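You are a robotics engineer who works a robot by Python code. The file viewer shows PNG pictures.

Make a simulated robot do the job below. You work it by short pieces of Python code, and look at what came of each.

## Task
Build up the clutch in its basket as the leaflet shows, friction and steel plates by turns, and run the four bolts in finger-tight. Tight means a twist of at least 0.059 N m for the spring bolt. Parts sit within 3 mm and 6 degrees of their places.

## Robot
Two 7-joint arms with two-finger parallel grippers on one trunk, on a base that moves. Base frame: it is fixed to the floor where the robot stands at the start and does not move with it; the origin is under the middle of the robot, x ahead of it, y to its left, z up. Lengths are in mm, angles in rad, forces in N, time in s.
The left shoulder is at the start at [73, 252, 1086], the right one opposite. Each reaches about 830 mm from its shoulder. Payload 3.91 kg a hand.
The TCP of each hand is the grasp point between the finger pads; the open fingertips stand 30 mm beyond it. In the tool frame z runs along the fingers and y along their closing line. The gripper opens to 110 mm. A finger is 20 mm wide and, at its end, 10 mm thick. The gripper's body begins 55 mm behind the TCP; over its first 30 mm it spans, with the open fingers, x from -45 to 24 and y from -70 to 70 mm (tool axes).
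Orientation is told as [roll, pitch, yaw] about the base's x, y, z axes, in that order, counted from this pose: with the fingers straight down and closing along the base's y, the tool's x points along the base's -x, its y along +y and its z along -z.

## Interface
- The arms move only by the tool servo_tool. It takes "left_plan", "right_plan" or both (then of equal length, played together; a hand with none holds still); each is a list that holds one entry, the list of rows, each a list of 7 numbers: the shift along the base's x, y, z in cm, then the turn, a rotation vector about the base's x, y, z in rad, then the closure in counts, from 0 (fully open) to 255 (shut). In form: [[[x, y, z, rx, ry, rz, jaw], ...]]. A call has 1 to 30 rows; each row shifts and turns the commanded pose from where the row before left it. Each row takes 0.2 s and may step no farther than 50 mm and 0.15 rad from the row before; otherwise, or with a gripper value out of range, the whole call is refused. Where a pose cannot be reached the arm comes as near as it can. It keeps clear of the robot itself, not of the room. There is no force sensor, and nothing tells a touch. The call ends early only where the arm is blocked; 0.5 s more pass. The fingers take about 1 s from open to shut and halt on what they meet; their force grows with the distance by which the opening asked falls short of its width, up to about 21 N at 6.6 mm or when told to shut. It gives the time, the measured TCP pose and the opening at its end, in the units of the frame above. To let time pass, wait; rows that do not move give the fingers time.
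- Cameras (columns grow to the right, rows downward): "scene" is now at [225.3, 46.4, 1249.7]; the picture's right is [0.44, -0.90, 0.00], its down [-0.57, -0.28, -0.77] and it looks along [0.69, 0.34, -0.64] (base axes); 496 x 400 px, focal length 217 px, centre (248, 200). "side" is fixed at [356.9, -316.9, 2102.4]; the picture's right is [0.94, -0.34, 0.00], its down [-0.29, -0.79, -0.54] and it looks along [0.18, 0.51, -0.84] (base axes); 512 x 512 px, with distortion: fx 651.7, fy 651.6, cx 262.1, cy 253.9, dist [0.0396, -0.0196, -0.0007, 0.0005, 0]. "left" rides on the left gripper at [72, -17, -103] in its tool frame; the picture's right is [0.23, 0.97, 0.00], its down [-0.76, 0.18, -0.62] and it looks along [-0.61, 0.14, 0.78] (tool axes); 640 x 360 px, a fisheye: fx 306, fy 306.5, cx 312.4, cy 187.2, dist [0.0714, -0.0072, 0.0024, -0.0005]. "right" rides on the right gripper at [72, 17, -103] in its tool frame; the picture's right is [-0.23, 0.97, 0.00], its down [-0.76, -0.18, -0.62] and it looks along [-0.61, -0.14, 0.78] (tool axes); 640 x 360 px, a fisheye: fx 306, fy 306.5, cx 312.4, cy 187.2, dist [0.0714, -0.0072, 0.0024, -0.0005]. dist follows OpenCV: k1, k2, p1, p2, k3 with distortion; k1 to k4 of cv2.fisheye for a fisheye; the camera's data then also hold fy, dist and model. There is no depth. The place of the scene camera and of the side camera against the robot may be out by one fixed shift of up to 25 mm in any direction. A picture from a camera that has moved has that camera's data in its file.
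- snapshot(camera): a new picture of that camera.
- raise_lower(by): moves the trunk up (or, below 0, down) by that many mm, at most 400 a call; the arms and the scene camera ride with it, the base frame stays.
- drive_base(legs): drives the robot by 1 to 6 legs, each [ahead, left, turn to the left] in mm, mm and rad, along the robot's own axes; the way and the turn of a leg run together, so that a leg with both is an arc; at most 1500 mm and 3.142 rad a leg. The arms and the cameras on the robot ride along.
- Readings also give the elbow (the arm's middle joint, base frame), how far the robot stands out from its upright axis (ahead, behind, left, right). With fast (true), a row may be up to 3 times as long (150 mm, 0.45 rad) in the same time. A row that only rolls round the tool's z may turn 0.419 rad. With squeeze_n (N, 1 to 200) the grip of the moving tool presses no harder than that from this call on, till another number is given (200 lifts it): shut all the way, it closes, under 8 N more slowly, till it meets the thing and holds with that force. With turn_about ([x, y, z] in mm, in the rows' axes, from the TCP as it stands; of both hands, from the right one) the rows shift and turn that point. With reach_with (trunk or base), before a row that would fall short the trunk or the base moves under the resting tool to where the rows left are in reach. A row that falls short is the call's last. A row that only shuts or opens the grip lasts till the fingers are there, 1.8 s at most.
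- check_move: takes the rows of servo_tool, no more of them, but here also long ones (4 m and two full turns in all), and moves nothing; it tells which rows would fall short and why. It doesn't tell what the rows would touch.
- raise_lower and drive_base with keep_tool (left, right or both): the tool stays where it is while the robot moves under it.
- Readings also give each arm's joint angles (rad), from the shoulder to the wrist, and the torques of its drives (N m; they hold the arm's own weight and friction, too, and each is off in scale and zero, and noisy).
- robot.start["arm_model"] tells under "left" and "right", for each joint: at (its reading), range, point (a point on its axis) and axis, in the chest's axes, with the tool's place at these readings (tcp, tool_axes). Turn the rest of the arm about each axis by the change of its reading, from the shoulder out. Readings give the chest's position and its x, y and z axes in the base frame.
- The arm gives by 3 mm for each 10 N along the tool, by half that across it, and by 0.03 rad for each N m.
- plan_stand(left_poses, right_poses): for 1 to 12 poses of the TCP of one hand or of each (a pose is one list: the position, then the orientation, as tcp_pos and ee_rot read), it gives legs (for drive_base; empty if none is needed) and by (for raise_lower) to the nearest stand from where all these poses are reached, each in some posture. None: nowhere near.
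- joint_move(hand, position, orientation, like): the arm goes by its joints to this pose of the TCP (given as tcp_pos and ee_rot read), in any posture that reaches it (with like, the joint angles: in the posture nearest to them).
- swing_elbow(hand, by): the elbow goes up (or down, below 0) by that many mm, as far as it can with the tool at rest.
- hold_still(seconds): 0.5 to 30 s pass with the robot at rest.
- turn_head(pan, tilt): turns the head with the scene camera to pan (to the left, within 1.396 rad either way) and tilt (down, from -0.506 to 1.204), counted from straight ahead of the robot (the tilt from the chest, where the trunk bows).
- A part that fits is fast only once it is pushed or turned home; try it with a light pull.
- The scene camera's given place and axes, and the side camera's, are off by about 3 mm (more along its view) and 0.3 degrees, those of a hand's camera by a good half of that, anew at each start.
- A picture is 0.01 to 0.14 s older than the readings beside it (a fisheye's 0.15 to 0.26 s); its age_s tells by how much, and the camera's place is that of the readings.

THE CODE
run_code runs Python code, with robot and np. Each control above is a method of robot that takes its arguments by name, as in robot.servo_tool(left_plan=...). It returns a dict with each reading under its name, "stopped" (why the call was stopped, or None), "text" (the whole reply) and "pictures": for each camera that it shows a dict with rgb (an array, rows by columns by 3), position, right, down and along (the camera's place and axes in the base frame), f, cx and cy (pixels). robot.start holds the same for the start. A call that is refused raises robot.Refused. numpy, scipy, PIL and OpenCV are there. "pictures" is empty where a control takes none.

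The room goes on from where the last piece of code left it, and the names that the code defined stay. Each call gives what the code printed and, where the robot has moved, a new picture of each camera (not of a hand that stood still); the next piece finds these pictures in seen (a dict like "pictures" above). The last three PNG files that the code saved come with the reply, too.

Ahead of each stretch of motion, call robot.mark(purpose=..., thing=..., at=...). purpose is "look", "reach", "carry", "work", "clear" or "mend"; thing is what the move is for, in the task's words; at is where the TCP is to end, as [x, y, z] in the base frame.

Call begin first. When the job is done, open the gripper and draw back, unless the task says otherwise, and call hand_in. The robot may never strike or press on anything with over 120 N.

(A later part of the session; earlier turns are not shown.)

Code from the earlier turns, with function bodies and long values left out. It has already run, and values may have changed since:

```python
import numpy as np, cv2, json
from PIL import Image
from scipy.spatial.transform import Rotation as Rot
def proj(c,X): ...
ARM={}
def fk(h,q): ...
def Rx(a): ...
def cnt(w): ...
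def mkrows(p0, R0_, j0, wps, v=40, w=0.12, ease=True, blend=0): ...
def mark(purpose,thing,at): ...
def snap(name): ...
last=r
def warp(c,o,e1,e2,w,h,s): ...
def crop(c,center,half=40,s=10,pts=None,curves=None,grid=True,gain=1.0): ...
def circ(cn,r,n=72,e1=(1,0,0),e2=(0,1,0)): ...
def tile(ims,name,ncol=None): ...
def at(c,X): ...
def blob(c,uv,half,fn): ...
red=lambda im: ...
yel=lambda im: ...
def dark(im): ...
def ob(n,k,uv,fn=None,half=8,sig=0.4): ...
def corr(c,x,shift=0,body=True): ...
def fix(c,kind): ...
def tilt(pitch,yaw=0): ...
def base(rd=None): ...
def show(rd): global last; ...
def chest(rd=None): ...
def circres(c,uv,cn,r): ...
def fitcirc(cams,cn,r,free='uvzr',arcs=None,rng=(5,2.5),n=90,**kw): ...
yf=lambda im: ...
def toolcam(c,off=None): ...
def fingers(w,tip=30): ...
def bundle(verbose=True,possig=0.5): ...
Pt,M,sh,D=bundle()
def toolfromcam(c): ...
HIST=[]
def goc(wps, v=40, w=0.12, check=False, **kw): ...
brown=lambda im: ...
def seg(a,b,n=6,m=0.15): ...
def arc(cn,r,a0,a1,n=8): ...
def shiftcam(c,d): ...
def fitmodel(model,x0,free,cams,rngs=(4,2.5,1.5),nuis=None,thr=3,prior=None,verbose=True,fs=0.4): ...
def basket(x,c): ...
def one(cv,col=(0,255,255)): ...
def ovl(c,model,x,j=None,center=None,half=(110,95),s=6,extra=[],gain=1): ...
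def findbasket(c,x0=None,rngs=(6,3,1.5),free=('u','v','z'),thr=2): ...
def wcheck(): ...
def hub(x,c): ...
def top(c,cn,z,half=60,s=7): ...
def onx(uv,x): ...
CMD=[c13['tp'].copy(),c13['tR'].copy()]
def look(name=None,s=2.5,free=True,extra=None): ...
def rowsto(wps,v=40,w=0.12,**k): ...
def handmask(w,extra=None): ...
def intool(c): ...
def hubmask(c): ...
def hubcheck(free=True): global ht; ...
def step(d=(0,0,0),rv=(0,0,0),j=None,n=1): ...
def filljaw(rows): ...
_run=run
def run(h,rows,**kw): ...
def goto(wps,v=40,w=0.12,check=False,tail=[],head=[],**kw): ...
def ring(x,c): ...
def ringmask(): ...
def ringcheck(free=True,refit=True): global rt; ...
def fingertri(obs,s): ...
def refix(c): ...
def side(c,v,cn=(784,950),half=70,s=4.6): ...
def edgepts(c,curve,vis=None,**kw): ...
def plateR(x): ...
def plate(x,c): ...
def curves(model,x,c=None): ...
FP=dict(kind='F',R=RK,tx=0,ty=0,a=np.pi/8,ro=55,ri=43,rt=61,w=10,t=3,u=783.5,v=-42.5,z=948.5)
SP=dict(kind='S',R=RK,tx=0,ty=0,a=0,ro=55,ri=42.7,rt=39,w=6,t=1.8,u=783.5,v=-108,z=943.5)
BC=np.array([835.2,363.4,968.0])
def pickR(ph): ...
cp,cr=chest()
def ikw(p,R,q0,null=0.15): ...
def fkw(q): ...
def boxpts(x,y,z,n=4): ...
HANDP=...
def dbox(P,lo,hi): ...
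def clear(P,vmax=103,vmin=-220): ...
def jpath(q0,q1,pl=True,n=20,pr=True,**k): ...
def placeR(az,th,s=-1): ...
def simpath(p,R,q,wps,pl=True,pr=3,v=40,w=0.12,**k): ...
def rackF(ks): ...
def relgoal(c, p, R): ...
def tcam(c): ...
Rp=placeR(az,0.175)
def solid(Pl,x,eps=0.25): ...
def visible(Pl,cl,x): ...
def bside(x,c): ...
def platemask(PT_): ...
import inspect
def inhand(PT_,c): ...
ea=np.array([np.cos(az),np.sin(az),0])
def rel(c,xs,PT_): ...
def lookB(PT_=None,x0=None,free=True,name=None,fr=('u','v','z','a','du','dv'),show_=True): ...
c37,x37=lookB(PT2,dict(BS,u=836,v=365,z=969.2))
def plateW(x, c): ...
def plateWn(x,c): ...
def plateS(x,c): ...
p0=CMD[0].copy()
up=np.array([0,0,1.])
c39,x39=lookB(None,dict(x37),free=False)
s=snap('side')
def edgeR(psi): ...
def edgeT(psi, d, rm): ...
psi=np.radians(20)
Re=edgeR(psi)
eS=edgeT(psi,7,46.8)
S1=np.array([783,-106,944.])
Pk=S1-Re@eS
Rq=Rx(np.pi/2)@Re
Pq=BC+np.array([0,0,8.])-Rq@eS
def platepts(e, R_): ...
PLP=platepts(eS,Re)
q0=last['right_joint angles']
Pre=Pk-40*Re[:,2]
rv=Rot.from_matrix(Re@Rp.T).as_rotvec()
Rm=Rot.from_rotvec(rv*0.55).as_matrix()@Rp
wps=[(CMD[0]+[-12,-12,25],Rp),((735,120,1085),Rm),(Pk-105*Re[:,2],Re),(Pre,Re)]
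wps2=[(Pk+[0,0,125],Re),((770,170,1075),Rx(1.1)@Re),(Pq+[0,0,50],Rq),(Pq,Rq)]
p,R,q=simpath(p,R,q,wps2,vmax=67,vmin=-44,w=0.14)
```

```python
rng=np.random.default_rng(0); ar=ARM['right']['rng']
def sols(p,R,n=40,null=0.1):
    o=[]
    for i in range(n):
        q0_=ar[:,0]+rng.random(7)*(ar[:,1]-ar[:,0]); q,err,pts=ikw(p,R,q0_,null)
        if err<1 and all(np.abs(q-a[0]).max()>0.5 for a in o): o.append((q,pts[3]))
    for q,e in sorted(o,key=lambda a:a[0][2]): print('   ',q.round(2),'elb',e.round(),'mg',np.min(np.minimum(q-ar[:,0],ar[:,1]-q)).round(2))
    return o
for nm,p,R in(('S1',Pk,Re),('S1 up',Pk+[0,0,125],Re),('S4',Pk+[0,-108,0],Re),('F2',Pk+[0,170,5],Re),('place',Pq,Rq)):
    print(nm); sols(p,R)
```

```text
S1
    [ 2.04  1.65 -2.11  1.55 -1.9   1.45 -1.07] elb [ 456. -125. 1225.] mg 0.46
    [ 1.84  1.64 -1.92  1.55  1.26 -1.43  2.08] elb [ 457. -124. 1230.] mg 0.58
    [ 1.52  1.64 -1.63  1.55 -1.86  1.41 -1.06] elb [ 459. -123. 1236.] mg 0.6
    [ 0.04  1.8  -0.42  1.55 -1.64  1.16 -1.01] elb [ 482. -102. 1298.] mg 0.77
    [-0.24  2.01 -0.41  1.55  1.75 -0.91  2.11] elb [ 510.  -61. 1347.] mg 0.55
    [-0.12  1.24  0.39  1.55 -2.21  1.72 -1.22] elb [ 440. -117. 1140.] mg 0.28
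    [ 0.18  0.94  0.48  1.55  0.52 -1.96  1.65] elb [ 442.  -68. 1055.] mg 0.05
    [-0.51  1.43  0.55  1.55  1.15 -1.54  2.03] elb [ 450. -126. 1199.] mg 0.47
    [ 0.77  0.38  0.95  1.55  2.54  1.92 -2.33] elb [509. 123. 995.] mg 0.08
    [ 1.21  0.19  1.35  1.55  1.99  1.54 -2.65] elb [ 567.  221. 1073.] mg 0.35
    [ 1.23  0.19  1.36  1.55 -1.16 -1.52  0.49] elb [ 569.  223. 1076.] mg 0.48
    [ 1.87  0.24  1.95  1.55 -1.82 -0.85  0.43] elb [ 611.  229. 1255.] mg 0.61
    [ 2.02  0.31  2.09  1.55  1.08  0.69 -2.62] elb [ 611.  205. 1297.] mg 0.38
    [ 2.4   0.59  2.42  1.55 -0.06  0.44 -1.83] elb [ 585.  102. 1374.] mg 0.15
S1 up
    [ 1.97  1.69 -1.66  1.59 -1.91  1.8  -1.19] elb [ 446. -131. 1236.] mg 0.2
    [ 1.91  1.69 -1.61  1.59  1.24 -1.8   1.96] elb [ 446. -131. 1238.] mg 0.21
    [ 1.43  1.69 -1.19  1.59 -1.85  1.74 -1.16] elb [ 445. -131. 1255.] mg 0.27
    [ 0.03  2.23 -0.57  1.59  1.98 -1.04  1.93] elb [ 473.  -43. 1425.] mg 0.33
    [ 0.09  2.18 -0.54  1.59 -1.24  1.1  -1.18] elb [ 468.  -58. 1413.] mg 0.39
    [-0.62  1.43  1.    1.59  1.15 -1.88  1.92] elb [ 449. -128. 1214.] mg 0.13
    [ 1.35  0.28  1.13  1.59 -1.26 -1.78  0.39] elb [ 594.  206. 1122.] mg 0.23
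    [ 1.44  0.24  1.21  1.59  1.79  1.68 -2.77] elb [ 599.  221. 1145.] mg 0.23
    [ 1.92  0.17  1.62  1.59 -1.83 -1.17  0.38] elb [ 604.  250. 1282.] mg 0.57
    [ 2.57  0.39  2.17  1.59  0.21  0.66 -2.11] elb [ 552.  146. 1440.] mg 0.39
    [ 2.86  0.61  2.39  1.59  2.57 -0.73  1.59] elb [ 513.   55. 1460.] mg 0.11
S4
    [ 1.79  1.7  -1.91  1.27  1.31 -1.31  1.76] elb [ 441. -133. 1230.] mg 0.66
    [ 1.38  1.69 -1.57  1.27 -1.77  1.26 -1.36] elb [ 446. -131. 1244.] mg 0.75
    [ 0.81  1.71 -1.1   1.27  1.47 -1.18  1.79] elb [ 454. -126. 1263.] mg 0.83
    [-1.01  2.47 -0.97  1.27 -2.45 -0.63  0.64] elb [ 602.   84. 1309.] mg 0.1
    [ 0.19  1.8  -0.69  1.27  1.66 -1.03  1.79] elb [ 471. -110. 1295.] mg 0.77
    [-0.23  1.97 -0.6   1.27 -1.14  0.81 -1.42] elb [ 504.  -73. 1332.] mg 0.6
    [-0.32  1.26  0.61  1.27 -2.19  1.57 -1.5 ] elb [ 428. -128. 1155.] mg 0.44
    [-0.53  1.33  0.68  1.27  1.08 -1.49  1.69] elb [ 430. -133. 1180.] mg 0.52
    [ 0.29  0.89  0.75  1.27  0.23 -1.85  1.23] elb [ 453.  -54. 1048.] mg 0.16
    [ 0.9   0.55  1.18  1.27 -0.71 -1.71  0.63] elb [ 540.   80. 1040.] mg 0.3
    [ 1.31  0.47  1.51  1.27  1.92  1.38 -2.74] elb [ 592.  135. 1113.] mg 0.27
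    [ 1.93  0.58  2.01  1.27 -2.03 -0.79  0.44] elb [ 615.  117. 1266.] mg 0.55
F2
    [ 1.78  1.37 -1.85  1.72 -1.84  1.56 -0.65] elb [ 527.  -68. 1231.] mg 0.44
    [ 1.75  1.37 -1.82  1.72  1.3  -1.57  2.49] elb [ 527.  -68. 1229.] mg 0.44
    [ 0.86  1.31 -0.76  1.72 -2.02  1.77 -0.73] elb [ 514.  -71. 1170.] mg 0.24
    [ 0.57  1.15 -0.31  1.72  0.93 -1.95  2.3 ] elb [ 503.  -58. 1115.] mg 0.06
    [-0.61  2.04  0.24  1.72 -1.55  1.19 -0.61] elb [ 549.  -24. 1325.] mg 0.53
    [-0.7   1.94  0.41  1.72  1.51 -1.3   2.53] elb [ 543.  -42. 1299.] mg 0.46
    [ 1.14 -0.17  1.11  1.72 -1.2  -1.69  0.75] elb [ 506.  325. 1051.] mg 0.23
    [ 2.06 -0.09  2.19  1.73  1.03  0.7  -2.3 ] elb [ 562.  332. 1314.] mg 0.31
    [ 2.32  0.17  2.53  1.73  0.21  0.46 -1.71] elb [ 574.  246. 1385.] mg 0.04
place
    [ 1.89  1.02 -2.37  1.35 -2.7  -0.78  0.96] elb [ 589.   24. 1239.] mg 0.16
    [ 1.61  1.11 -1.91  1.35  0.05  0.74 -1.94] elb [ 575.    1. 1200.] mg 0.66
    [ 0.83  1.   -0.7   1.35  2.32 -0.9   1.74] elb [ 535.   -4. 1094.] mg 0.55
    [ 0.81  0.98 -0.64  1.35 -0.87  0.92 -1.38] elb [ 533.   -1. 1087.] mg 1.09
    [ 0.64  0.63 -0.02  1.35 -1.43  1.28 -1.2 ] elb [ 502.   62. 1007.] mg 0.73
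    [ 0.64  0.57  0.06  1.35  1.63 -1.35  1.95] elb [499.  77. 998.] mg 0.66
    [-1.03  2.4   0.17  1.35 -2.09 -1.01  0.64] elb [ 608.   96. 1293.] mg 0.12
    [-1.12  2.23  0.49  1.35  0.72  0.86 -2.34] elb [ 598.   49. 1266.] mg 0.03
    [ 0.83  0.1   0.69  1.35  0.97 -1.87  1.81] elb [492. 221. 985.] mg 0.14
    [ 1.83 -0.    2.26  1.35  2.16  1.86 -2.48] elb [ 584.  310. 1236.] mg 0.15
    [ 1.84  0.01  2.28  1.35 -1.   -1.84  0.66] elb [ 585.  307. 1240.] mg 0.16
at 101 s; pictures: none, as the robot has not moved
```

```python
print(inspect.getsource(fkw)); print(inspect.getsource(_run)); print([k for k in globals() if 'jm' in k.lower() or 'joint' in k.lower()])
def simjoint(qa,qb,n=10,pl=False,**k):
    for s in np.linspace(0,1,n+1):
        q=np.array(qa)*(1-s)+np.array(qb)*s; t,Rt,pts,axs=fk('right',q); pp=cp+cr@t; RR=cr@Rt; pts=cp+pts@cr.T
        P=np.vstack([HANDP]+([PLP] if pl else []))@RR.T+pp; o=clear(P,**k); o2=clear(np.vstack([seg(pts[3],pts[5],8,0),seg(pts[1],pts[3],8,0),seg(pts[5],pp-100*RR[:,2],3,0)]),**k)
        print('  ',round(s,2),pp.round(),RR[:,2].round(2),{a:round(min(o[a],o2[a]-55)) for a in o})
Pa=CMD[0]+[-25,-35,45]
qa,_,_=ikw(Pa,Rp,q0,0.0)
Pb=Pk-110*Re[:,2]
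qb,err,pts=ikw(Pb,Re,[1.6,1.64,-1.6,1.55,-1.86,1.5,-1.06],0.0); print(qa.round(2),qb.round(2),err,Pb)
simjoint(qa,qb,vmax=67)
p,R,q=simpath(Pb,Re,qb,[(Pk,Re)],pl=False,vmax=67)
p,R,q=simpath(p,R,q,wps2,vmax=67,vmin=-44,w=0.14,pr=2)
```

```text
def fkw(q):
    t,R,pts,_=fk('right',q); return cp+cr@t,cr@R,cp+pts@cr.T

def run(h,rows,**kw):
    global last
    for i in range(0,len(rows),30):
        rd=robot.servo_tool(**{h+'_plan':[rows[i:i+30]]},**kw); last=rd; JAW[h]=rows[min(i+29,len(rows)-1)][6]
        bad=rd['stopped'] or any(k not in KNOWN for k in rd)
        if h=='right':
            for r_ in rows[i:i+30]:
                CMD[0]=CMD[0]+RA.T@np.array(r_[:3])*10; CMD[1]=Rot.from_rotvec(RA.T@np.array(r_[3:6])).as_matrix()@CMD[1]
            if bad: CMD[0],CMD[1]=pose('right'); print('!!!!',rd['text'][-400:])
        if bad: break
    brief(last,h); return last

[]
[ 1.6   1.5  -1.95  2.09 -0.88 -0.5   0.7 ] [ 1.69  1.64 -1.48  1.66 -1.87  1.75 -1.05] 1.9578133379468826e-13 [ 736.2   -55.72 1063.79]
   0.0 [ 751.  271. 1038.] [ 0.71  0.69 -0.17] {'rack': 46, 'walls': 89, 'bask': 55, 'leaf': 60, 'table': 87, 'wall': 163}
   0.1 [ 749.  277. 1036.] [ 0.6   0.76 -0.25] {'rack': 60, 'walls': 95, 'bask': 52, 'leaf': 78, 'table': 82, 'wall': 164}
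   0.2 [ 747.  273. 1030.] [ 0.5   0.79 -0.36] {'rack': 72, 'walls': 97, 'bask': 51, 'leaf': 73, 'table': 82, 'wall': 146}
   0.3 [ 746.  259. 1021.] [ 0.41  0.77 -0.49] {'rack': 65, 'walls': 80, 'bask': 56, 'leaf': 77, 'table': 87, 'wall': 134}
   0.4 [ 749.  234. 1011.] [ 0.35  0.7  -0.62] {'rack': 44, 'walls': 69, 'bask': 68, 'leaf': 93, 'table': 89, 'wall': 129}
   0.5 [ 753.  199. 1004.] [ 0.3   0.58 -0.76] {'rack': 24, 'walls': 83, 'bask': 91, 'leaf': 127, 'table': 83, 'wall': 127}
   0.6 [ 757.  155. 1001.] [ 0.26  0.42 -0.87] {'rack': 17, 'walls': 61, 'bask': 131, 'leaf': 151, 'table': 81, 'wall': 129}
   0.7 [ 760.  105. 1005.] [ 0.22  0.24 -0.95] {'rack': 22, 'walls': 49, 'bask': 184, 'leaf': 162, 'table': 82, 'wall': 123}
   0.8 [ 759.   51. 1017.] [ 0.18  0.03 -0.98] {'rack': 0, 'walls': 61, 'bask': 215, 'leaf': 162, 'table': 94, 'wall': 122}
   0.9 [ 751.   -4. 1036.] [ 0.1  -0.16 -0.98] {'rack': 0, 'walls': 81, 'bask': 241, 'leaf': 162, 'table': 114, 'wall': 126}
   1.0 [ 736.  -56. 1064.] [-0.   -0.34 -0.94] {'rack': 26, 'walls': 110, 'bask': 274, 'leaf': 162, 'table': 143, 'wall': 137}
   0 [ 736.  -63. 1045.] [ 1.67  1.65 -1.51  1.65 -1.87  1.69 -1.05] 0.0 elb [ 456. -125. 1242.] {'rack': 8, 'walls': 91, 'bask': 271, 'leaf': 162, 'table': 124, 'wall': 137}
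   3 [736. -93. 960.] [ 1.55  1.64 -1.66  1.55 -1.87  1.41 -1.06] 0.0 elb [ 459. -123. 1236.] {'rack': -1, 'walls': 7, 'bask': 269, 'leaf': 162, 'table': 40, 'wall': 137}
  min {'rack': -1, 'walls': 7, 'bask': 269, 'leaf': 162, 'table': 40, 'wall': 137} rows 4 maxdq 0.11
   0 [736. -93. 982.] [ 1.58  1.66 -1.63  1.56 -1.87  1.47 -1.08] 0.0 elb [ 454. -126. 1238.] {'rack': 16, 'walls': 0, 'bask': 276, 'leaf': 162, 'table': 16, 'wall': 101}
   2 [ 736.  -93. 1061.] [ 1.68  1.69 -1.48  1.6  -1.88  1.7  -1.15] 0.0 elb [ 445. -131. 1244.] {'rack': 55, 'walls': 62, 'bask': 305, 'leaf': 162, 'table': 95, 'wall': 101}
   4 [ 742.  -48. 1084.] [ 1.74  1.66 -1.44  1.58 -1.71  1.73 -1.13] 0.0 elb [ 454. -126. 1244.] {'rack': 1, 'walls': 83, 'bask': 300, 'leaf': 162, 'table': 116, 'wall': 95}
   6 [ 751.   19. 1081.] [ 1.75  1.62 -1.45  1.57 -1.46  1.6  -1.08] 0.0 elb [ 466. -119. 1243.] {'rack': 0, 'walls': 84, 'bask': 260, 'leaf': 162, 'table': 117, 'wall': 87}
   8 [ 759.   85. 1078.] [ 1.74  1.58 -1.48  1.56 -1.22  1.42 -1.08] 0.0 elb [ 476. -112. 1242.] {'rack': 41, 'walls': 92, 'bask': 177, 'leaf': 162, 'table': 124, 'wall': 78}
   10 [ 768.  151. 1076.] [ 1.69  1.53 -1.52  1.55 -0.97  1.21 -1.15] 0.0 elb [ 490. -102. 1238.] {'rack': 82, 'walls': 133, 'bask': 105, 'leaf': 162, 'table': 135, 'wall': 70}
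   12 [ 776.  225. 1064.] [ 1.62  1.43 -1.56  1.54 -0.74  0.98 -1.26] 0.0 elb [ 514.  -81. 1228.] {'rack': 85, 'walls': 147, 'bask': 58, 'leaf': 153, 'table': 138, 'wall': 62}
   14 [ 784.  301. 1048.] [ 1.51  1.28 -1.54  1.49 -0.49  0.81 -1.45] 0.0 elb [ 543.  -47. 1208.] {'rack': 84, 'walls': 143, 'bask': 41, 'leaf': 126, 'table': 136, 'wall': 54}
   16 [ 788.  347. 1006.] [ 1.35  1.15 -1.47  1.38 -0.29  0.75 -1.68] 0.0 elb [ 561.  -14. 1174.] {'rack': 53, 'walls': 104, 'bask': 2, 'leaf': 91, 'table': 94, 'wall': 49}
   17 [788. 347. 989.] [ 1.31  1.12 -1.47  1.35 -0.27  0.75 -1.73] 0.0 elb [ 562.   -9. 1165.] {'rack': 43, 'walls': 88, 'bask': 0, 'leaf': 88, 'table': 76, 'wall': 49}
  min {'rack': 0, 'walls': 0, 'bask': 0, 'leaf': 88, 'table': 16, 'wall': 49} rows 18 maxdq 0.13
at 101 s; pictures: none, as the robot has not moved
```

```python
def jpath(qs,n=60):
    from scipy.interpolate import CubicSpline
    qs=np.array(qs); s=np.r_[0,np.cumsum(np.linalg.norm(np.diff(qs,axis=0),axis=1)**0.5)]; cs=CubicSpline(s,qs,bc_type='natural')
    return [fkw(cs(t))[:2] for t in np.linspace(0,s[-1],n+1)[1:]]
q0=np.array(q0); pf,Rf,_=fkw(q0); print(pf,CMD[0])
Pa=CMD[0]+[-14,-18,30]
qa,_,_=ikw(Pa,Rp,q0,0.0)
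qm=0.5*(qa+qb); pm,Rm,_=fkw(qm); qm2,_,_=ikw(pm+[-15,-45,50],Rm,qm,0.0); print(qm.round(2),qm2.round(2))
Pb=Pk-100*Re[:,2]; qb,err,pts=ikw(Pb,Re,qb,0.0)
pts_=jpath([qa,qm2,qb])
wps=[(Pa,Rp)]+[(p_,R_) for p_,R_ in pts_[:-1]]+[(Pb,Re),(Pre,Re,None,30)]
p,R,q=simpath(CMD[0],CMD[1],q0,wps,pl=False,vmax=67,vmin=-44,v=42,w=0.14,pr=2)
rows=filljaw(rowsto(wps,42,0.14)); print(len(rows),robot.check_move(right_plan=[rows[:30]])['text'])
```

```text
[775.72 305.47 990.89] [776.46 305.52 992.66]
[ 1.63  1.53 -1.72  1.84 -1.38  0.6  -0.16] [ 1.7   1.69 -1.65  1.9  -1.28  0.76 -0.26]
   0 [ 768.  295. 1011.] [ 1.55  1.38 -1.95  1.99 -0.91 -0.56  0.76] 0.0 elb [ 521.  -72. 1208.] {'rack': 58, 'walls': 69, 'bask': 19, 'leaf': 51, 'table': 61, 'wall': 146}
   2 [ 762.  284. 1035.] [ 1.64  1.47 -1.94  2.01 -0.94 -0.35  0.59] 0.0 elb [ 502.  -92. 1220.] {'rack': 55, 'walls': 93, 'bask': 43, 'leaf': 78, 'table': 81, 'wall': 156}
   4 [ 760.  274. 1046.] [ 1.7   1.52 -1.92  2.   -1.01 -0.12  0.43] 0.0 elb [ 488. -103. 1226.] {'rack': 76, 'walls': 106, 'bask': 56, 'leaf': 85, 'table': 93, 'wall': 142}
   6 [ 756.  256. 1053.] [ 1.7   1.58 -1.84  1.98 -1.05  0.11  0.24] 0.0 elb [ 475. -113. 1230.] {'rack': 74, 'walls': 101, 'bask': 71, 'leaf': 87, 'table': 108, 'wall': 132}
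   8 [ 752.  232. 1055.] [ 1.74  1.62 -1.8   1.96 -1.13  0.34  0.08] 0.0 elb [ 463. -121. 1233.] {'rack': 65, 'walls': 96, 'bask': 92, 'leaf': 95, 'table': 124, 'wall': 129}
   10 [ 748.  201. 1053.] [ 1.77  1.66 -1.76  1.93 -1.2   0.56 -0.08] 0.0 elb [ 452. -127. 1234.] {'rack': 45, 'walls': 109, 'bask': 115, 'leaf': 118, 'table': 131, 'wall': 130}
   12 [ 746.  165. 1048.] [ 1.79  1.69 -1.72  1.9  -1.29  0.77 -0.25] 0.0 elb [ 445. -131. 1236.] {'rack': 40, 'walls': 107, 'bask': 138, 'leaf': 147, 'table': 127, 'wall': 134}
   14 [ 745.  123. 1041.] [ 1.79  1.7  -1.68  1.86 -1.39  0.98 -0.42] 0.0 elb [ 442. -133. 1237.] {'rack': 48, 'walls': 89, 'bask': 173, 'leaf': 162, 'table': 121, 'wall': 139}
   16 [ 745.   77. 1036.] [ 1.79  1.7  -1.65  1.81 -1.5   1.18 -0.58] 0.0 elb [ 443. -133. 1238.] {'rack': 1, 'walls': 81, 'bask': 219, 'leaf': 162, 'table': 114, 'wall': 137}
   18 [ 744.   27. 1036.] [ 1.78  1.68 -1.62  1.76 -1.63  1.37 -0.75] 0.0 elb [ 446. -131. 1239.] {'rack': 0, 'walls': 81, 'bask': 248, 'leaf': 162, 'table': 114, 'wall': 134}
   20 [ 741.  -23. 1043.] [ 1.77  1.67 -1.59  1.7  -1.77  1.57 -0.93] 0.0 elb [ 452. -128. 1240.] {'rack': 6, 'walls': 89, 'bask': 259, 'leaf': 162, 'table': 121, 'wall': 134}
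   22 [ 736.  -65. 1039.] [ 1.74  1.65 -1.6   1.64 -1.88  1.67 -1.06] 0.0 elb [ 455. -126. 1239.] {'rack': 22, 'walls': 85, 'bask': 270, 'leaf': 162, 'table': 118, 'wall': 137}
   24 [736. -80. 998.] [ 1.68  1.65 -1.67  1.6  -1.88  1.54 -1.06] 0.0 elb [ 455. -126. 1237.] {'rack': 22, 'walls': 44, 'bask': 269, 'leaf': 162, 'table': 77, 'wall': 137}
  min {'rack': 0, 'walls': 44, 'bask': 19, 'leaf': 51, 'table': 61, 'wall': 129} rows 25 maxdq 0.13
25 every row is in reach
at 101 s; pictures: scene, side
```

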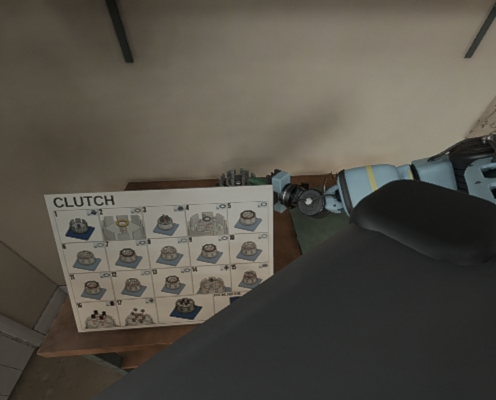

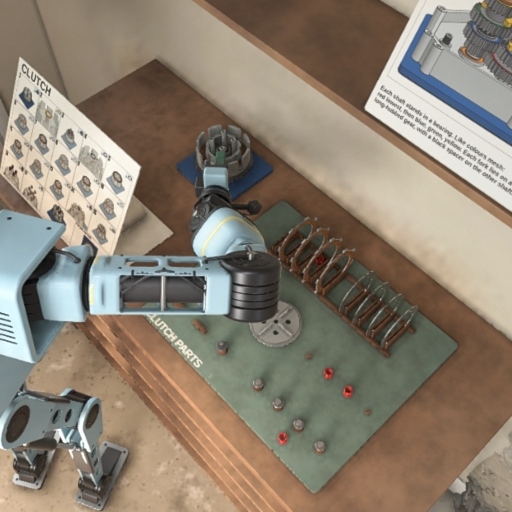

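```python
def boxpts(lo,hi,st=4):
    g=[np.linspace(a,b,max(2,int(np.ceil((b-a)/st))+1)) for a,b in zip(lo,hi)]; P=np.stack(np.meshgrid(*g,indexing='ij'),-1).reshape(-1,3)
    return P[((P==lo)|(P==hi)).any(1)]
def handpts(w):
    L=[boxpts(np.array([-45,-70,-85.]),np.array([24,70,-55.]),6),boxpts(np.array([-47,-50,-135.]),np.array([45,50,-85.]),8),boxpts(np.array([45,0,-120.]),np.array([90,34,-86.]),6)]
    for s in(1,-1):
        for z0,z1,th in((2,30,10),(-38,2,14.3),(-55,-38,19)):
            a,b=sorted((s*w/2,s*(w/2+th))); L.append(boxpts(np.array([-10,a,z0*1.]),np.array([10,b,z1*1.]),2.5))
    return np.vstack(L)
RACK={'F':[65.6,29.6,-6.4,-42.4],'S':[-106,-142,-178,-214]}
def dplates(P,skip=None):
    o={}
    for kd,cn,ro,ri in(('F',(783.7,949.5),61.5,43),('S',(783,944),55,41.9)):
        rr=np.hypot(P[:,0]-cn[0],P[:,2]-cn[1]); dr=np.maximum(np.maximum(rr-ro,ri-rr),0)
        for v in RACK[kd]:
            if skip is not None and abs(v-skip)<5: continue
            o[v]=np.hypot(dr,np.maximum(np.abs(P[:,1]-v)-1.5,0)).min()
    return o
def sim2(p,R,q,wps,wd,pl=None,skip=None,v=42,w=0.14,pr=2):
    rows,out=mkrows(p,R,0,wps,v,w); H=handpts(wd); m={}; q=np.array(q,float)
    if pl is not None: H=np.vstack([H,pl])
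    pv=(p,R)
    for i,(pp,RR) in enumerate(out):
        q,err,pts=ikw(pp,RR,q,0.0); o={}
        for p_,R_ in((pp,RR),((pp+pv[0])/2,Rot.from_matrix([RR,pv[1]]).mean().as_matrix())):
            P=H@R_.T+p_; a=clear(P); a['rack']=min(dplates(P,skip).values(),default=999)
            o={k:min(a[k],o.get(k,1e9)) for k in a}
        pv=(pp,RR); o2=clear(np.vstack([seg(pts[3],pts[5],8,0),seg(pts[1],pts[3],8,0),seg(pts[5],pp-135*RR[:,2],3,0)]))
        o={a:round(min(o[a],o2[a]-55)) for a in o}
        if pr and (i%pr==0 or i==len(out)-1): print('  ',i,pp.round(),q,round(err,1),o)
        for a in o: m[a]=min(m.get(a,1e9),o[a])
    print('  min',m,'rows',len(out)); return out[-1][0],out[-1][1],q
bump=lambda v: 22*np.exp(-((v-30)/80)**2)
wps=[(Pa,Rp)]+[(p_+bump(p_[1])*np.array([-0.6,0,1]),R_) for p_,R_ in pts_[:-3]]+[(Pb+[0,4,0],Re,cnt(27)),(Pre,Re,None,30)]
p,R,q=sim2(CMD[0],CMD[1],q0,wps,27)
rows=filljaw(rowsto(wps,42,0.14)); print(len(rows),robot.check_move(right_plan=[rows[:30]])['text'])
sim2(p,R,q,[(Pk,Re,None,8)],27,pr=1); print(dplates(handpts(27)@Re.T+Pk))
```

```text
0 [ 768.  295. 1010.] [ 1.55  1.37 -1.95  1.98 -0.91 -0.56  0.76] 0.0 {'rack': 70, 'walls': 76, 'bask': 5, 'leaf': 49, 'table': 53, 'wall': 142}
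   2 [ 762.  285. 1034.] [ 1.63  1.46 -1.94  2.01 -0.94 -0.36  0.6 ] 0.0 {'rack': 71, 'walls': 101, 'bask': 37, 'leaf': 69, 'table': 80, 'wall': 154}
   4 [ 760.  275. 1045.] [ 1.7   1.52 -1.93  2.   -1.   -0.14  0.44] 0.0 {'rack': 70, 'walls': 106, 'bask': 49, 'leaf': 88, 'table': 91, 'wall': 154}
   6 [ 756.  259. 1052.] [ 1.73  1.57 -1.88  1.98 -1.05  0.08  0.26] 0.0 {'rack': 73, 'walls': 104, 'bask': 64, 'leaf': 88, 'table': 104, 'wall': 146}
   8 [ 752.  236. 1055.] [ 1.77  1.62 -1.84  1.96 -1.12  0.3   0.11] 0.0 {'rack': 72, 'walls': 97, 'bask': 82, 'leaf': 92, 'table': 119, 'wall': 143}
   10 [ 749.  208. 1054.] [ 1.8   1.66 -1.8   1.94 -1.19  0.52 -0.05] 0.0 {'rack': 51, 'walls': 102, 'bask': 105, 'leaf': 107, 'table': 130, 'wall': 143}
   12 [ 745.  174. 1050.] [ 1.82  1.68 -1.76  1.91 -1.28  0.73 -0.21] 0.0 {'rack': 39, 'walls': 112, 'bask': 127, 'leaf': 137, 'table': 128, 'wall': 147}
   14 [ 742.  135. 1047.] [ 1.83  1.7  -1.72  1.88 -1.37  0.94 -0.36] 0.0 {'rack': 54, 'walls': 95, 'bask': 155, 'leaf': 157, 'table': 127, 'wall': 147}
   16 [ 737.   92. 1050.] [ 1.84  1.72 -1.66  1.86 -1.47  1.15 -0.51] 0.0 {'rack': 20, 'walls': 95, 'bask': 197, 'leaf': 162, 'table': 127, 'wall': 147}
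   18 [ 732.   45. 1057.] [ 1.84  1.72 -1.61  1.83 -1.58  1.37 -0.67] 0.0 {'rack': 22, 'walls': 101, 'bask': 248, 'leaf': 162, 'table': 132, 'wall': 150}
   20 [ 732.   -4. 1058.] [ 1.82  1.7  -1.58  1.77 -1.71  1.56 -0.85] 0.0 {'rack': 23, 'walls': 104, 'bask': 275, 'leaf': 162, 'table': 135, 'wall': 147}
   22 [ 735.  -49. 1055.] [ 1.78  1.65 -1.58  1.68 -1.85  1.71 -1.02] 0.0 {'rack': 18, 'walls': 102, 'bask': 279, 'leaf': 162, 'table': 134, 'wall': 140}
   24 [ 736.  -74. 1010.] [ 1.71  1.65 -1.66  1.62 -1.88  1.58 -1.06] 0.0 {'rack': 10, 'walls': 56, 'bask': 279, 'leaf': 162, 'table': 89, 'wall': 139}
   25 [736. -80. 998.] [ 1.7   1.65 -1.68  1.6  -1.88  1.54 -1.06] 0.0 {'rack': 5, 'walls': 44, 'bask': 280, 'leaf': 162, 'table': 77, 'wall': 139}
  min {'rack': 5, 'walls': 44, 'bask': 5, 'leaf': 49, 'table': 53, 'wall': 139} rows 26
26 every row is in reach
   0 [736. -81. 994.] [ 1.69  1.65 -1.69  1.6  -1.88  1.53 -1.06] 0.0 {'rack': 4, 'walls': 40, 'bask': 281, 'leaf': 162, 'table': 73, 'wall': 139}
   1 [736. -84. 986.] [ 1.68  1.65 -1.7   1.59 -1.88  1.5  -1.06] 0.0 {'rack': 3, 'walls': 33, 'bask': 281, 'leaf': 162, 'table': 66, 'wall': 139}
   2 [736. -87. 979.] [ 1.67  1.65 -1.72  1.57 -1.88  1.48 -1.06] 0.0 {'rack': 3, 'walls': 25, 'bask': 281, 'leaf': 162, 'table': 58, 'wall': 139}
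   3 [736. -89. 971.] [ 1.66  1.64 -1.73  1.56 -1.88  1.45 -1.06] 0.0 {'rack': 3, 'walls': 18, 'bask': 281, 'leaf': 162, 'table': 51, 'wall': 139}
   4 [736. -92. 964.] [ 1.65  1.64 -1.74  1.55 -1.87  1.43 -1.06] 0.0 {'rack': 3, 'walls': 10, 'bask': 281, 'leaf': 162, 'table': 43, 'wall': 139}
   5 [736. -93. 960.] [ 1.65  1.64 -1.75  1.55 -1.87  1.41 -1.06] 0.0 {'rack': 3, 'walls': 7, 'bask': 281, 'leaf': 162, 'table': 40, 'wall': 139}
  min {'rack': 3, 'walls': 7, 'bask': 281, 'leaf': 162, 'table': 40, 'wall': 139} rows 6
{65.6: np.float64(41.14397209916888), 29.6: np.float64(7.515043477366219), -6.4: np.float64(9.545093016221712), -42.4: np.float64(5.771200520890997), -106: np.float64(3.2218976824056167), -142: np.float64(28.12041437929373), -178: np.float64(63.77113535811629), -214: np.float64(99.67325471189947)}
at 101 s; pictures: scene, side
```

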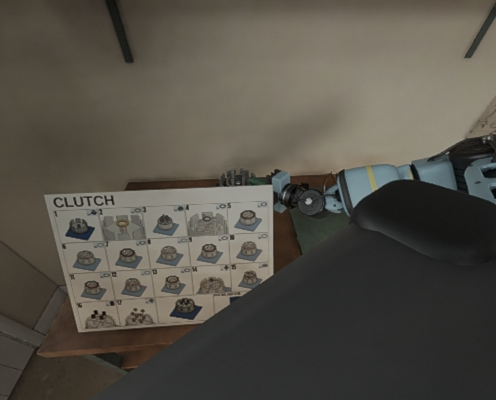

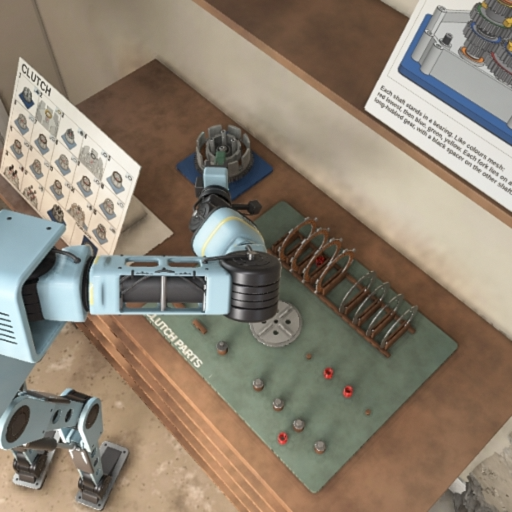

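```python
Pre=Pk-52*Re[:,2]+[0,3,0]
wps=[(Pa,Rp)]+[(p_+bump(p_[1])*np.array([-0.6,0,1]),R_,cnt(27) if i>=25 else None) for i,(p_,R_) in enumerate(pts_[:-3])]+[(Pb+[0,4,0],Re),(Pre,Re,None,28)]
mark('reach','steel plate',Pk)
r=goto(wps,v=42,w=0.14,tail=step())
c40=look('a.png')
```

```text
right t 106.3 T [ 737.6  -72.9 1010.9] rpy [-0.003, -0.35, -1.574] open 27.2 q [ 1.57  1.65 -1.53  1.62 -1.87  1.58 -1.04] elb [ 459. -125. 1242.] stop None {}
look 39 tcp [ 737.12  -73.58 1009.83] [-0.0033, -0.352, -1.571] meas-cmd [ 0.92 -1.02  0.54] [-0.003, 0.0031, -0.0014]
at 106 s; pictures: scene, right, side, a.png
```

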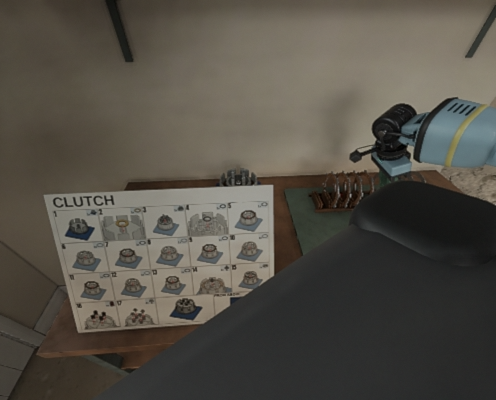

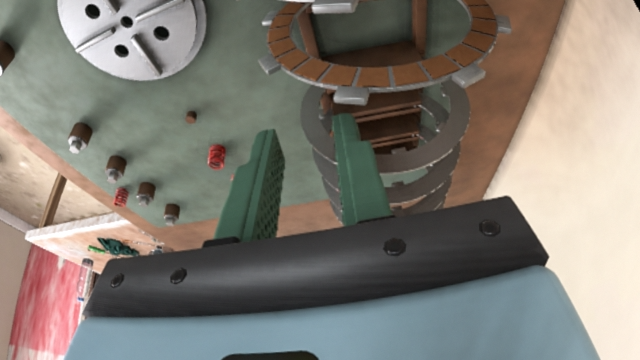

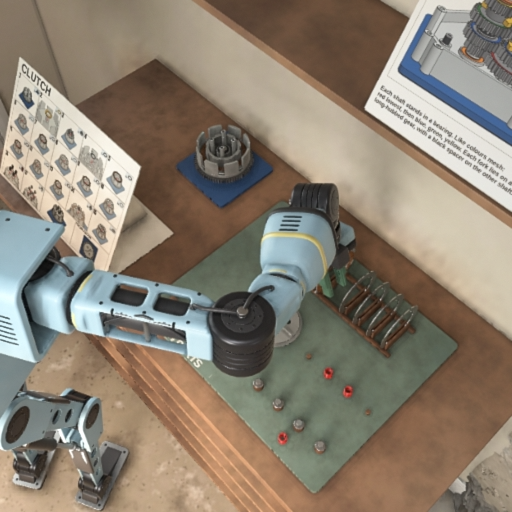

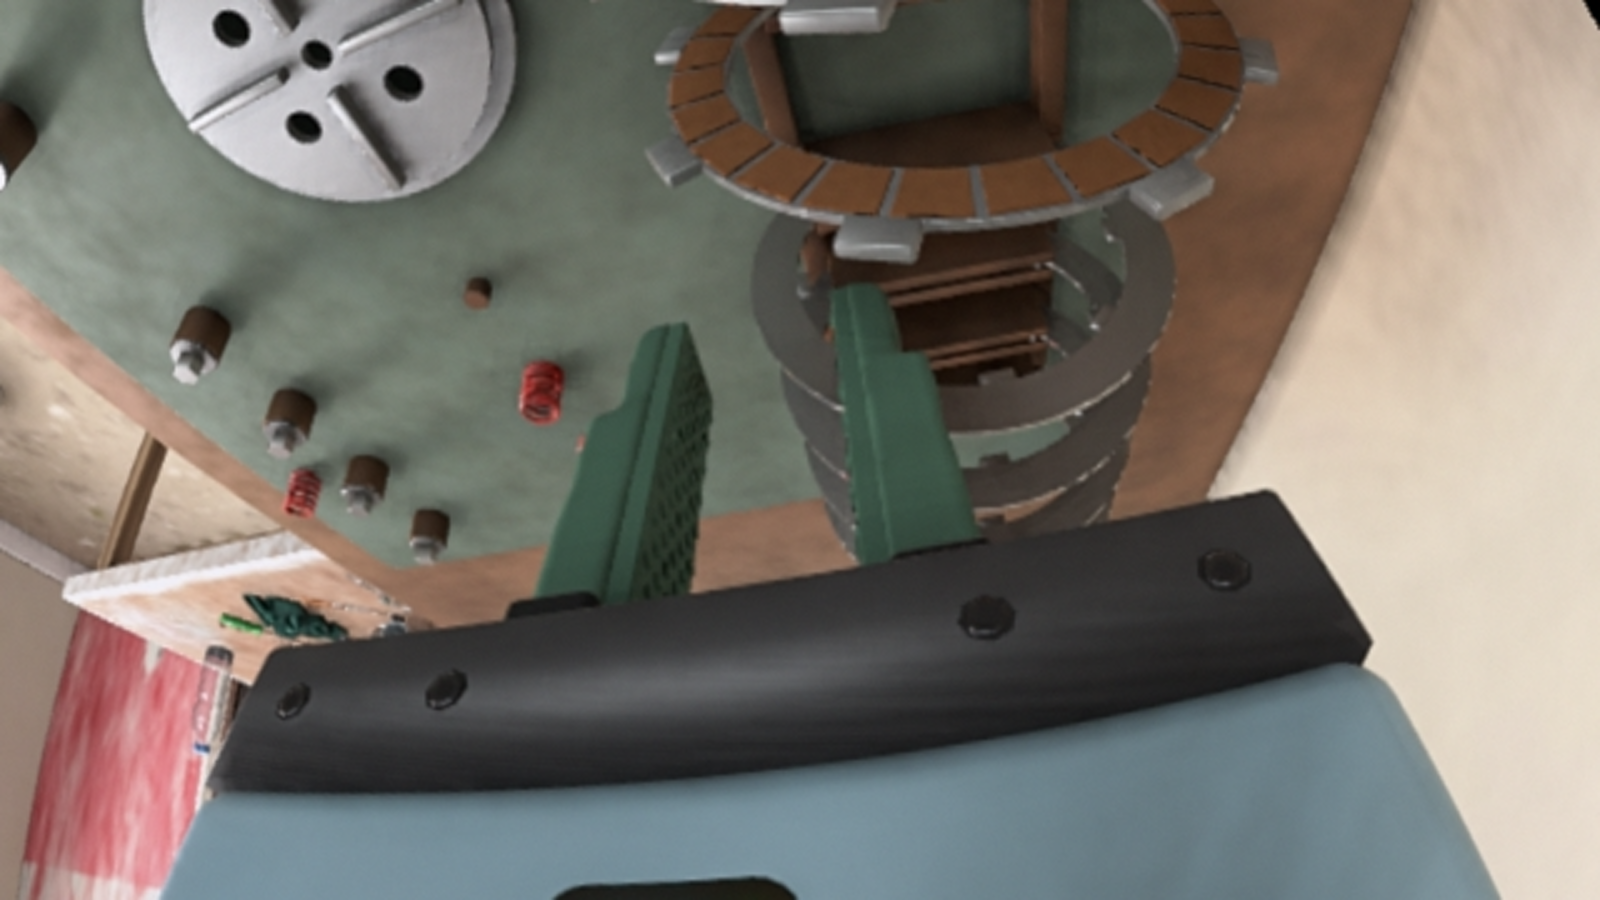

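```python
SP.update(ri=41.9,rt=38.6,w=8,t=1.6,u=783,v=-106,z=944)
xF=fitmodel(plate,dict(FP,u=783.7,v=-42.4,z=949.5),['u','v','z','a','tx','ty'],[c40],rngs=(5,3,1.5),prior={'tx':(0,0.02),'ty':(0,0.02)})
def wmask(c,x,dil=3):
    R=plateR(x); cn=np.array([x['u'],x['v'],x['z']]); m=np.zeros((360,640),np.uint8)
    for r in np.arange(x['ri'],x['ro']+0.1,1):
        for h in(-1,1): cv2.polylines(m,[proj(c,cn+circ((0,0,h*x['t']/2),r)@R.T).round().astype(np.int32)],False,1,dil)
    for cv in curves(plate,x): cv2.polylines(m,[proj(c,cv).round().astype(np.int32)],False,1,dil+3)
    return m
cS=dict(c40); cS['mask']=np.maximum(c40['mask'],wmask(c40,xF))
xS=fitmodel(plate,dict(SP,u=xF['u']-0.7,v=xF['v']-63.6,z=xF['z']-5.5),['u','v','z','a','tx','ty'],[cS],rngs=(4,2.5,1.5),thr=2,prior={'tx':(0,0.02),'ty':(0,0.02)})
Image.fromarray(ovl(c40,plate,xS,center=(385,100),half=(130,100),s=6,extra=curves(plate,xF,c40),gain=1.4)).save('a.png')
```

```text
{'u': (783.11, 0.059), 'v': (-45.48, 0.098), 'z': (946.08, 0.119), 'a': (0.393, 0.002), 'tx': (-0.001, 0.002), 'ty': (-0.006, 0.002)} n 176 mad 0.38 
{'u': (783.83, 0.094), 'v': (-110.12, 0.276), 'z': (940.62, 0.27), 'a': (-0.011, 0.004), 'tx': (0.006, 0.004), 'ty': (0.003, 0.006)} n 117 mad 0.39
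at 106 s; pictures: a.png
```

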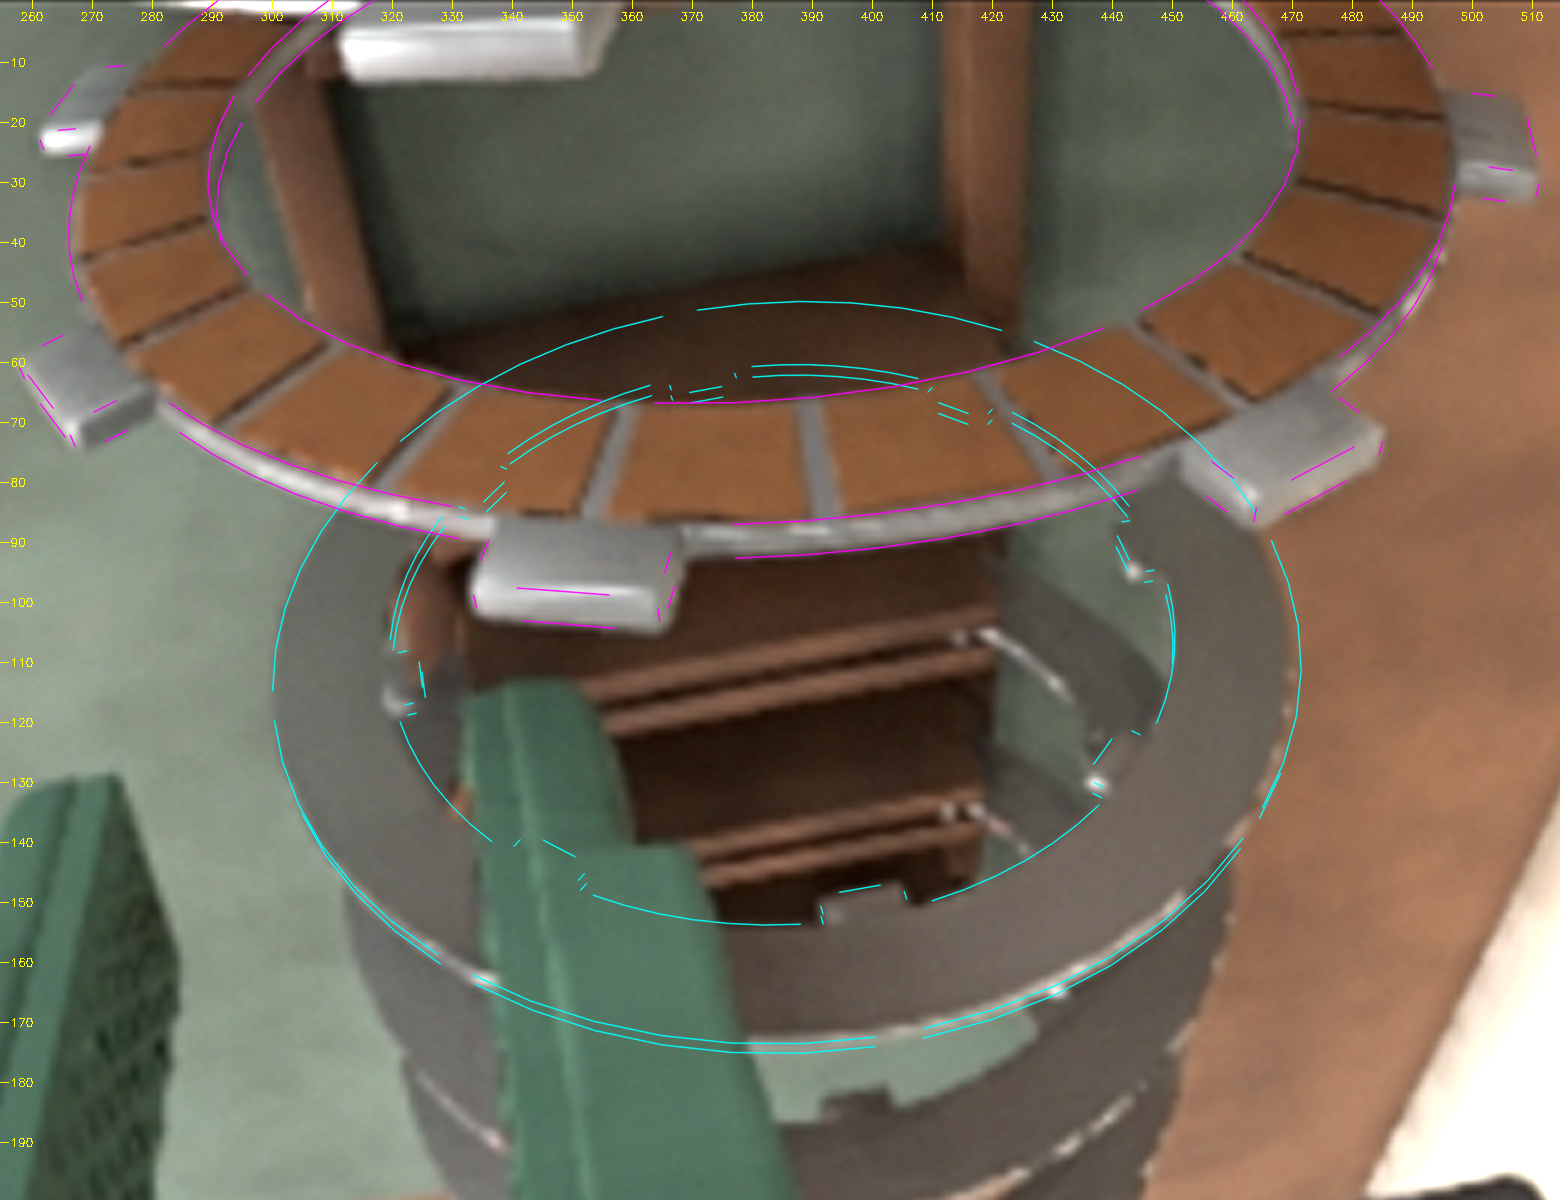

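```python
good=[]
for i,c in enumerate(HIST):
    P=np.array([[783,-43+0,949+50],[783-50,-43,949],[783,-107,990]]); q=proj(c,P); dd=(P-c['position'])@c['along']
    ok=[(dd[k]>0) and 0<q[k,0]<639 and 0<q[k,1]<359 and (c.get('mask') is None or c['mask'][int(q[k,1]),int(q[k,0])]==0) for k in range(3)]
    if any(ok): print(i,c['position'].round(),ok,q.round().tolist()); good.append(i)
x2=fitmodel(plate,xF,['u','v','z','a','tx','ty','ro','ri','w','t'],[c40],rngs=(2,1.5),prior={'tx':(0,0.02),'ty':(0,0.02)})
x3=fitmodel(plate,xS,['u','v','z','a','ri','rt','w'],[cS],rngs=(2,1.5),thr=2)
```

```text
0 [ 552. -262. 1069.] [True, True, True] [[634.0, 300.0], [627.0, 216.0], [572.0, 313.0]]
1 [ 558. -263. 1029.] [np.False_, np.False_, True] [[666.0, 337.0], [665.0, 247.0], [602.0, 355.0]]
2 [ 558. -263. 1029.] [np.False_, np.False_, True] [[666.0, 337.0], [665.0, 247.0], [602.0, 355.0]]
3 [ 558. -263. 1029.] [np.False_, np.False_, True] [[666.0, 337.0], [665.0, 247.0], [602.0, 355.0]]
6 [ 659.  126. 1187.] [np.True_, np.True_, np.True_] [[121.0, 174.0], [128.0, 96.0], [73.0, 173.0]]
32 [ 638.  121. 1118.] [np.True_, np.True_, np.True_] [[126.0, 179.0], [101.0, 87.0], [76.0, 184.0]]
33 [ 647.  119. 1084.] [np.True_, np.True_, np.True_] [[111.0, 213.0], [79.0, 111.0], [60.0, 214.0]]
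34 [ 650.  121. 1083.] [np.True_, np.True_, np.True_] [[106.0, 215.0], [73.0, 113.0], [55.0, 216.0]]
39 [ 757.   31. 1082.] [np.True_, np.True_, np.True_] [[410.0, 78.0], [275.0, 35.0], [402.0, 161.0]]
{'u': (783.13, 0.065), 'v': (-45.4, 0.127), 'z': (945.99, 0.158), 'a': (0.395, 0.002), 'tx': (-0.001, 0.002), 'ty': (-0.002, 0.002), 'ro': (54.99, 0.09), 'ri': (43.32, 0.106), 'w': (11.69, 0.14), 't': (2.42, 0.108)} n 177 mad 0.34 
{'u': (783.65, 0.085), 'v': (-111.6, 0.275), 'z': (938.91, 0.247), 'a': (-0.007, 0.003), 'ri': (42.74, 0.123), 'rt': (39.76, 0.16), 'w': (7.51, 0.255)} n 119 mad 0.35
at 106 s; pictures: none, as the robot has not moved
```

```python
cams=[HIST[32],HIST[33],c40]
def two(x,c):
    o=[]
    sc=x['sc']
    F=dict(FP,u=x['u'],v=x['v'],z=x['z'],ro=55*sc,ri=43.3*sc,rt=61.1*sc,w=11.5*sc,t=2.6)
    for k in range(x['nF']): o+=plate(dict(F,v=x['v']+k*x['dv']),c)
    return o
out=[]
for cc,nF in((HIST[32],5),(HIST[33],5),(c40,1)):
    for sc in(1,0.98):
        x=fitmodel(two,dict(u=783.5,v=-42.4 if nF>1 else -45,z=949 if nF>1 else 946.5,sc=sc,nF=nF,dv=36),['u','v','z']+(['dv'] if nF>1 else []),[cc],rngs=(4,2.5,1.5))
ims=[crop(HIST[0],(600,300),(40,60),6),crop(HIST[32],(110,150),(110,120),3)]
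tile(ims,'a.png')
print(M['right'] if not hasattr(M['right'],'shape') else M['right'].round(4))
```

```text
{'u': (784.02, 0.086), 'v': (-42.1, 0.12), 'z': (949.51, 0.103), 'dv': (35.94, 0.03)} n 1112 mad 0.32 
{'u': (781.13, 0.085), 'v': (-38.86, 0.118), 'z': (952.87, 0.101), 'dv': (35.23, 0.029)} n 1115 mad 0.33 
{'u': (782.86, 0.071), 'v': (-42.18, 0.11), 'z': (949.51, 0.075), 'dv': (35.94, 0.028)} n 987 mad 0.37 
{'u': (780.15, 0.07), 'v': (-39.0, 0.108), 'z': (952.19, 0.074), 'dv': (35.23, 0.027)} n 989 mad 0.36 
{'u': (783.21, 0.052), 'v': (-45.44, 0.092), 'z': (945.87, 0.107)} n 175 mad 0.33 
{'u': (782.72, 0.053), 'v': (-43.97, 0.091), 'z': (948.55, 0.106)} n 177 mad 0.38 
[ 3.43 -1.22 -0.68  0.   -0.   -0.  ]
at 106 s; pictures: a.png
```

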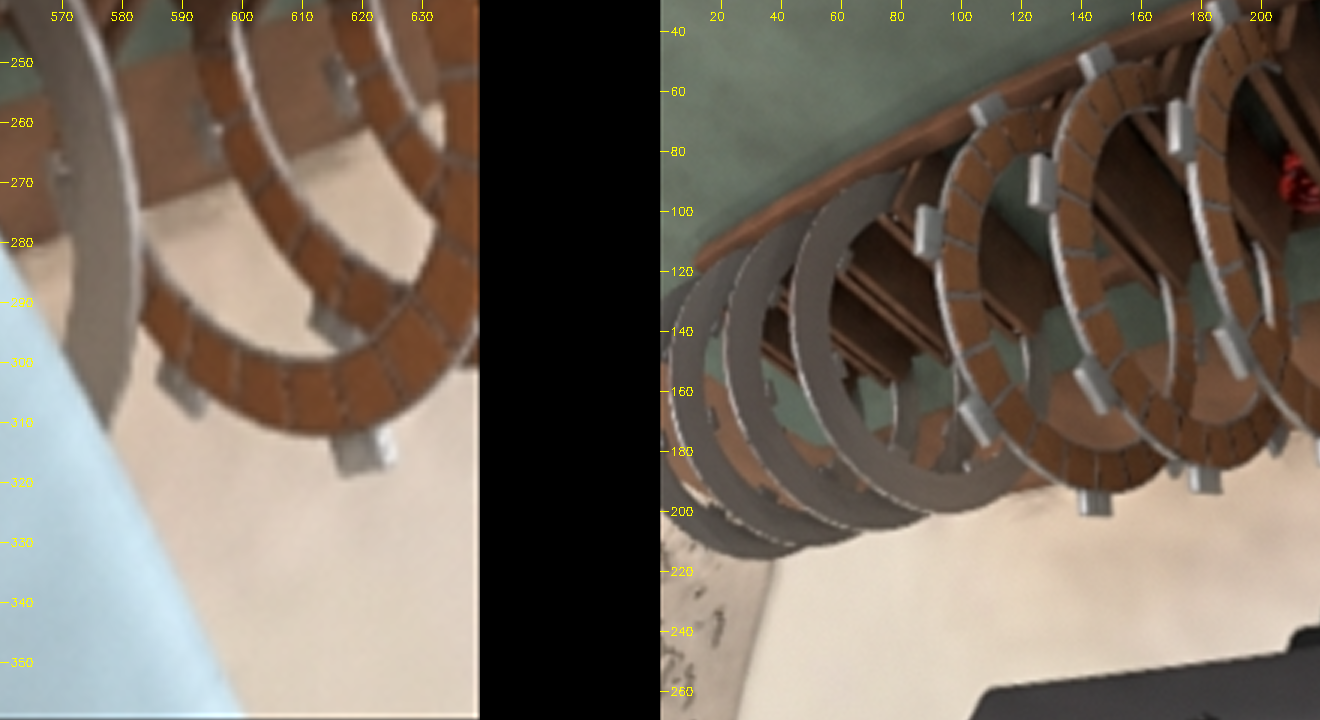

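```python
def both(x,c):
    F=dict(FP,u=x['u'],v=x['v'],z=x['z'],w=11.6,t=2.6); o=plate(F,c)
    S=dict(SP,u=x['u']+x['du'],v=x['v']+x['dv'],z=x['z']+x['dz'],ro=x['ro'],ri=x['ri'],rt=x['rt'],w=x['w'],a=x['a'],t=x['t']); o2=plate(S,c)
    if c is None: return o+o2
    r=[]
    for cv,k in o2:   # hide what the friction plate and the rack's walls cover
        cp_=c['position']; s=(F['v']-cp_[1])/(cv[:,1]-cp_[1]); X=cp_+s[:,None]*(cv-cp_); rr=np.hypot(X[:,0]-F['u'],X[:,2]-F['z'])
        hid=(rr>41)&(rr<58)
        s=(F['v']+36-cp_[1])/(cv[:,1]-cp_[1]); X=cp_+s[:,None]*(cv-cp_); rr=np.hypot(X[:,0]-F['u'],X[:,2]-F['z']); hid|=(rr>41)&(rr<58)
        r.append((cv,{'vis':k['vis']&~hid&(cv[:,2]>x['z']-22)}))
    return [(cv,{'vis':k['vis']&(cv[:,2]>x['z']-22)}) for cv,k in o]+r
cm=[HIST[32],HIST[33],dict(c40,position=c40['position']+[0.3,3.2,3.6])]
xb2=fitmodel(both,dict(u=783.5,v=-42.2,z=949.5,du=0.3,dv=-64.5,dz=-5.5,ro=55,ri=42.5,rt=39.3,w=7.6,a=-0.005,t=1.6),['u','v','z','du','dv','dz','ro','ri','rt','w','a'],cm,rngs=(2.5,1.5,1.2),nuis=2,thr=2)
ims=[ovl(cm[0],both,xb2,j=0,center=(90,145),half=(60,70),s=8,gain=1.3),ovl(cm[2],both,xb2,j=2,center=(385,125),half=(95,70),s=5,gain=1.5)]; tile(ims,'a.png')
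```

```text
{'u': (783.62, 1.168), 'v': (-42.02, 1.176), 'z': (949.62, 1.172), 'du': (0.017, 0.151), 'dv': (-63.57, 0.308), 'dz': (-4.44, 0.269), 'ro': (54.22, 0.124), 'ri': (41.97, 0.107), 'rt': (38.96, 0.118), 'w': (7.66, 0.143), 'a': (0.001, 0.002)} n 878 mad 0.28 [[-0.7, -0.3, -0.1], [0.7, 0.1, -0.1], [0.0, 0.2, 0.2]]
at 106 s; pictures: a.png
```

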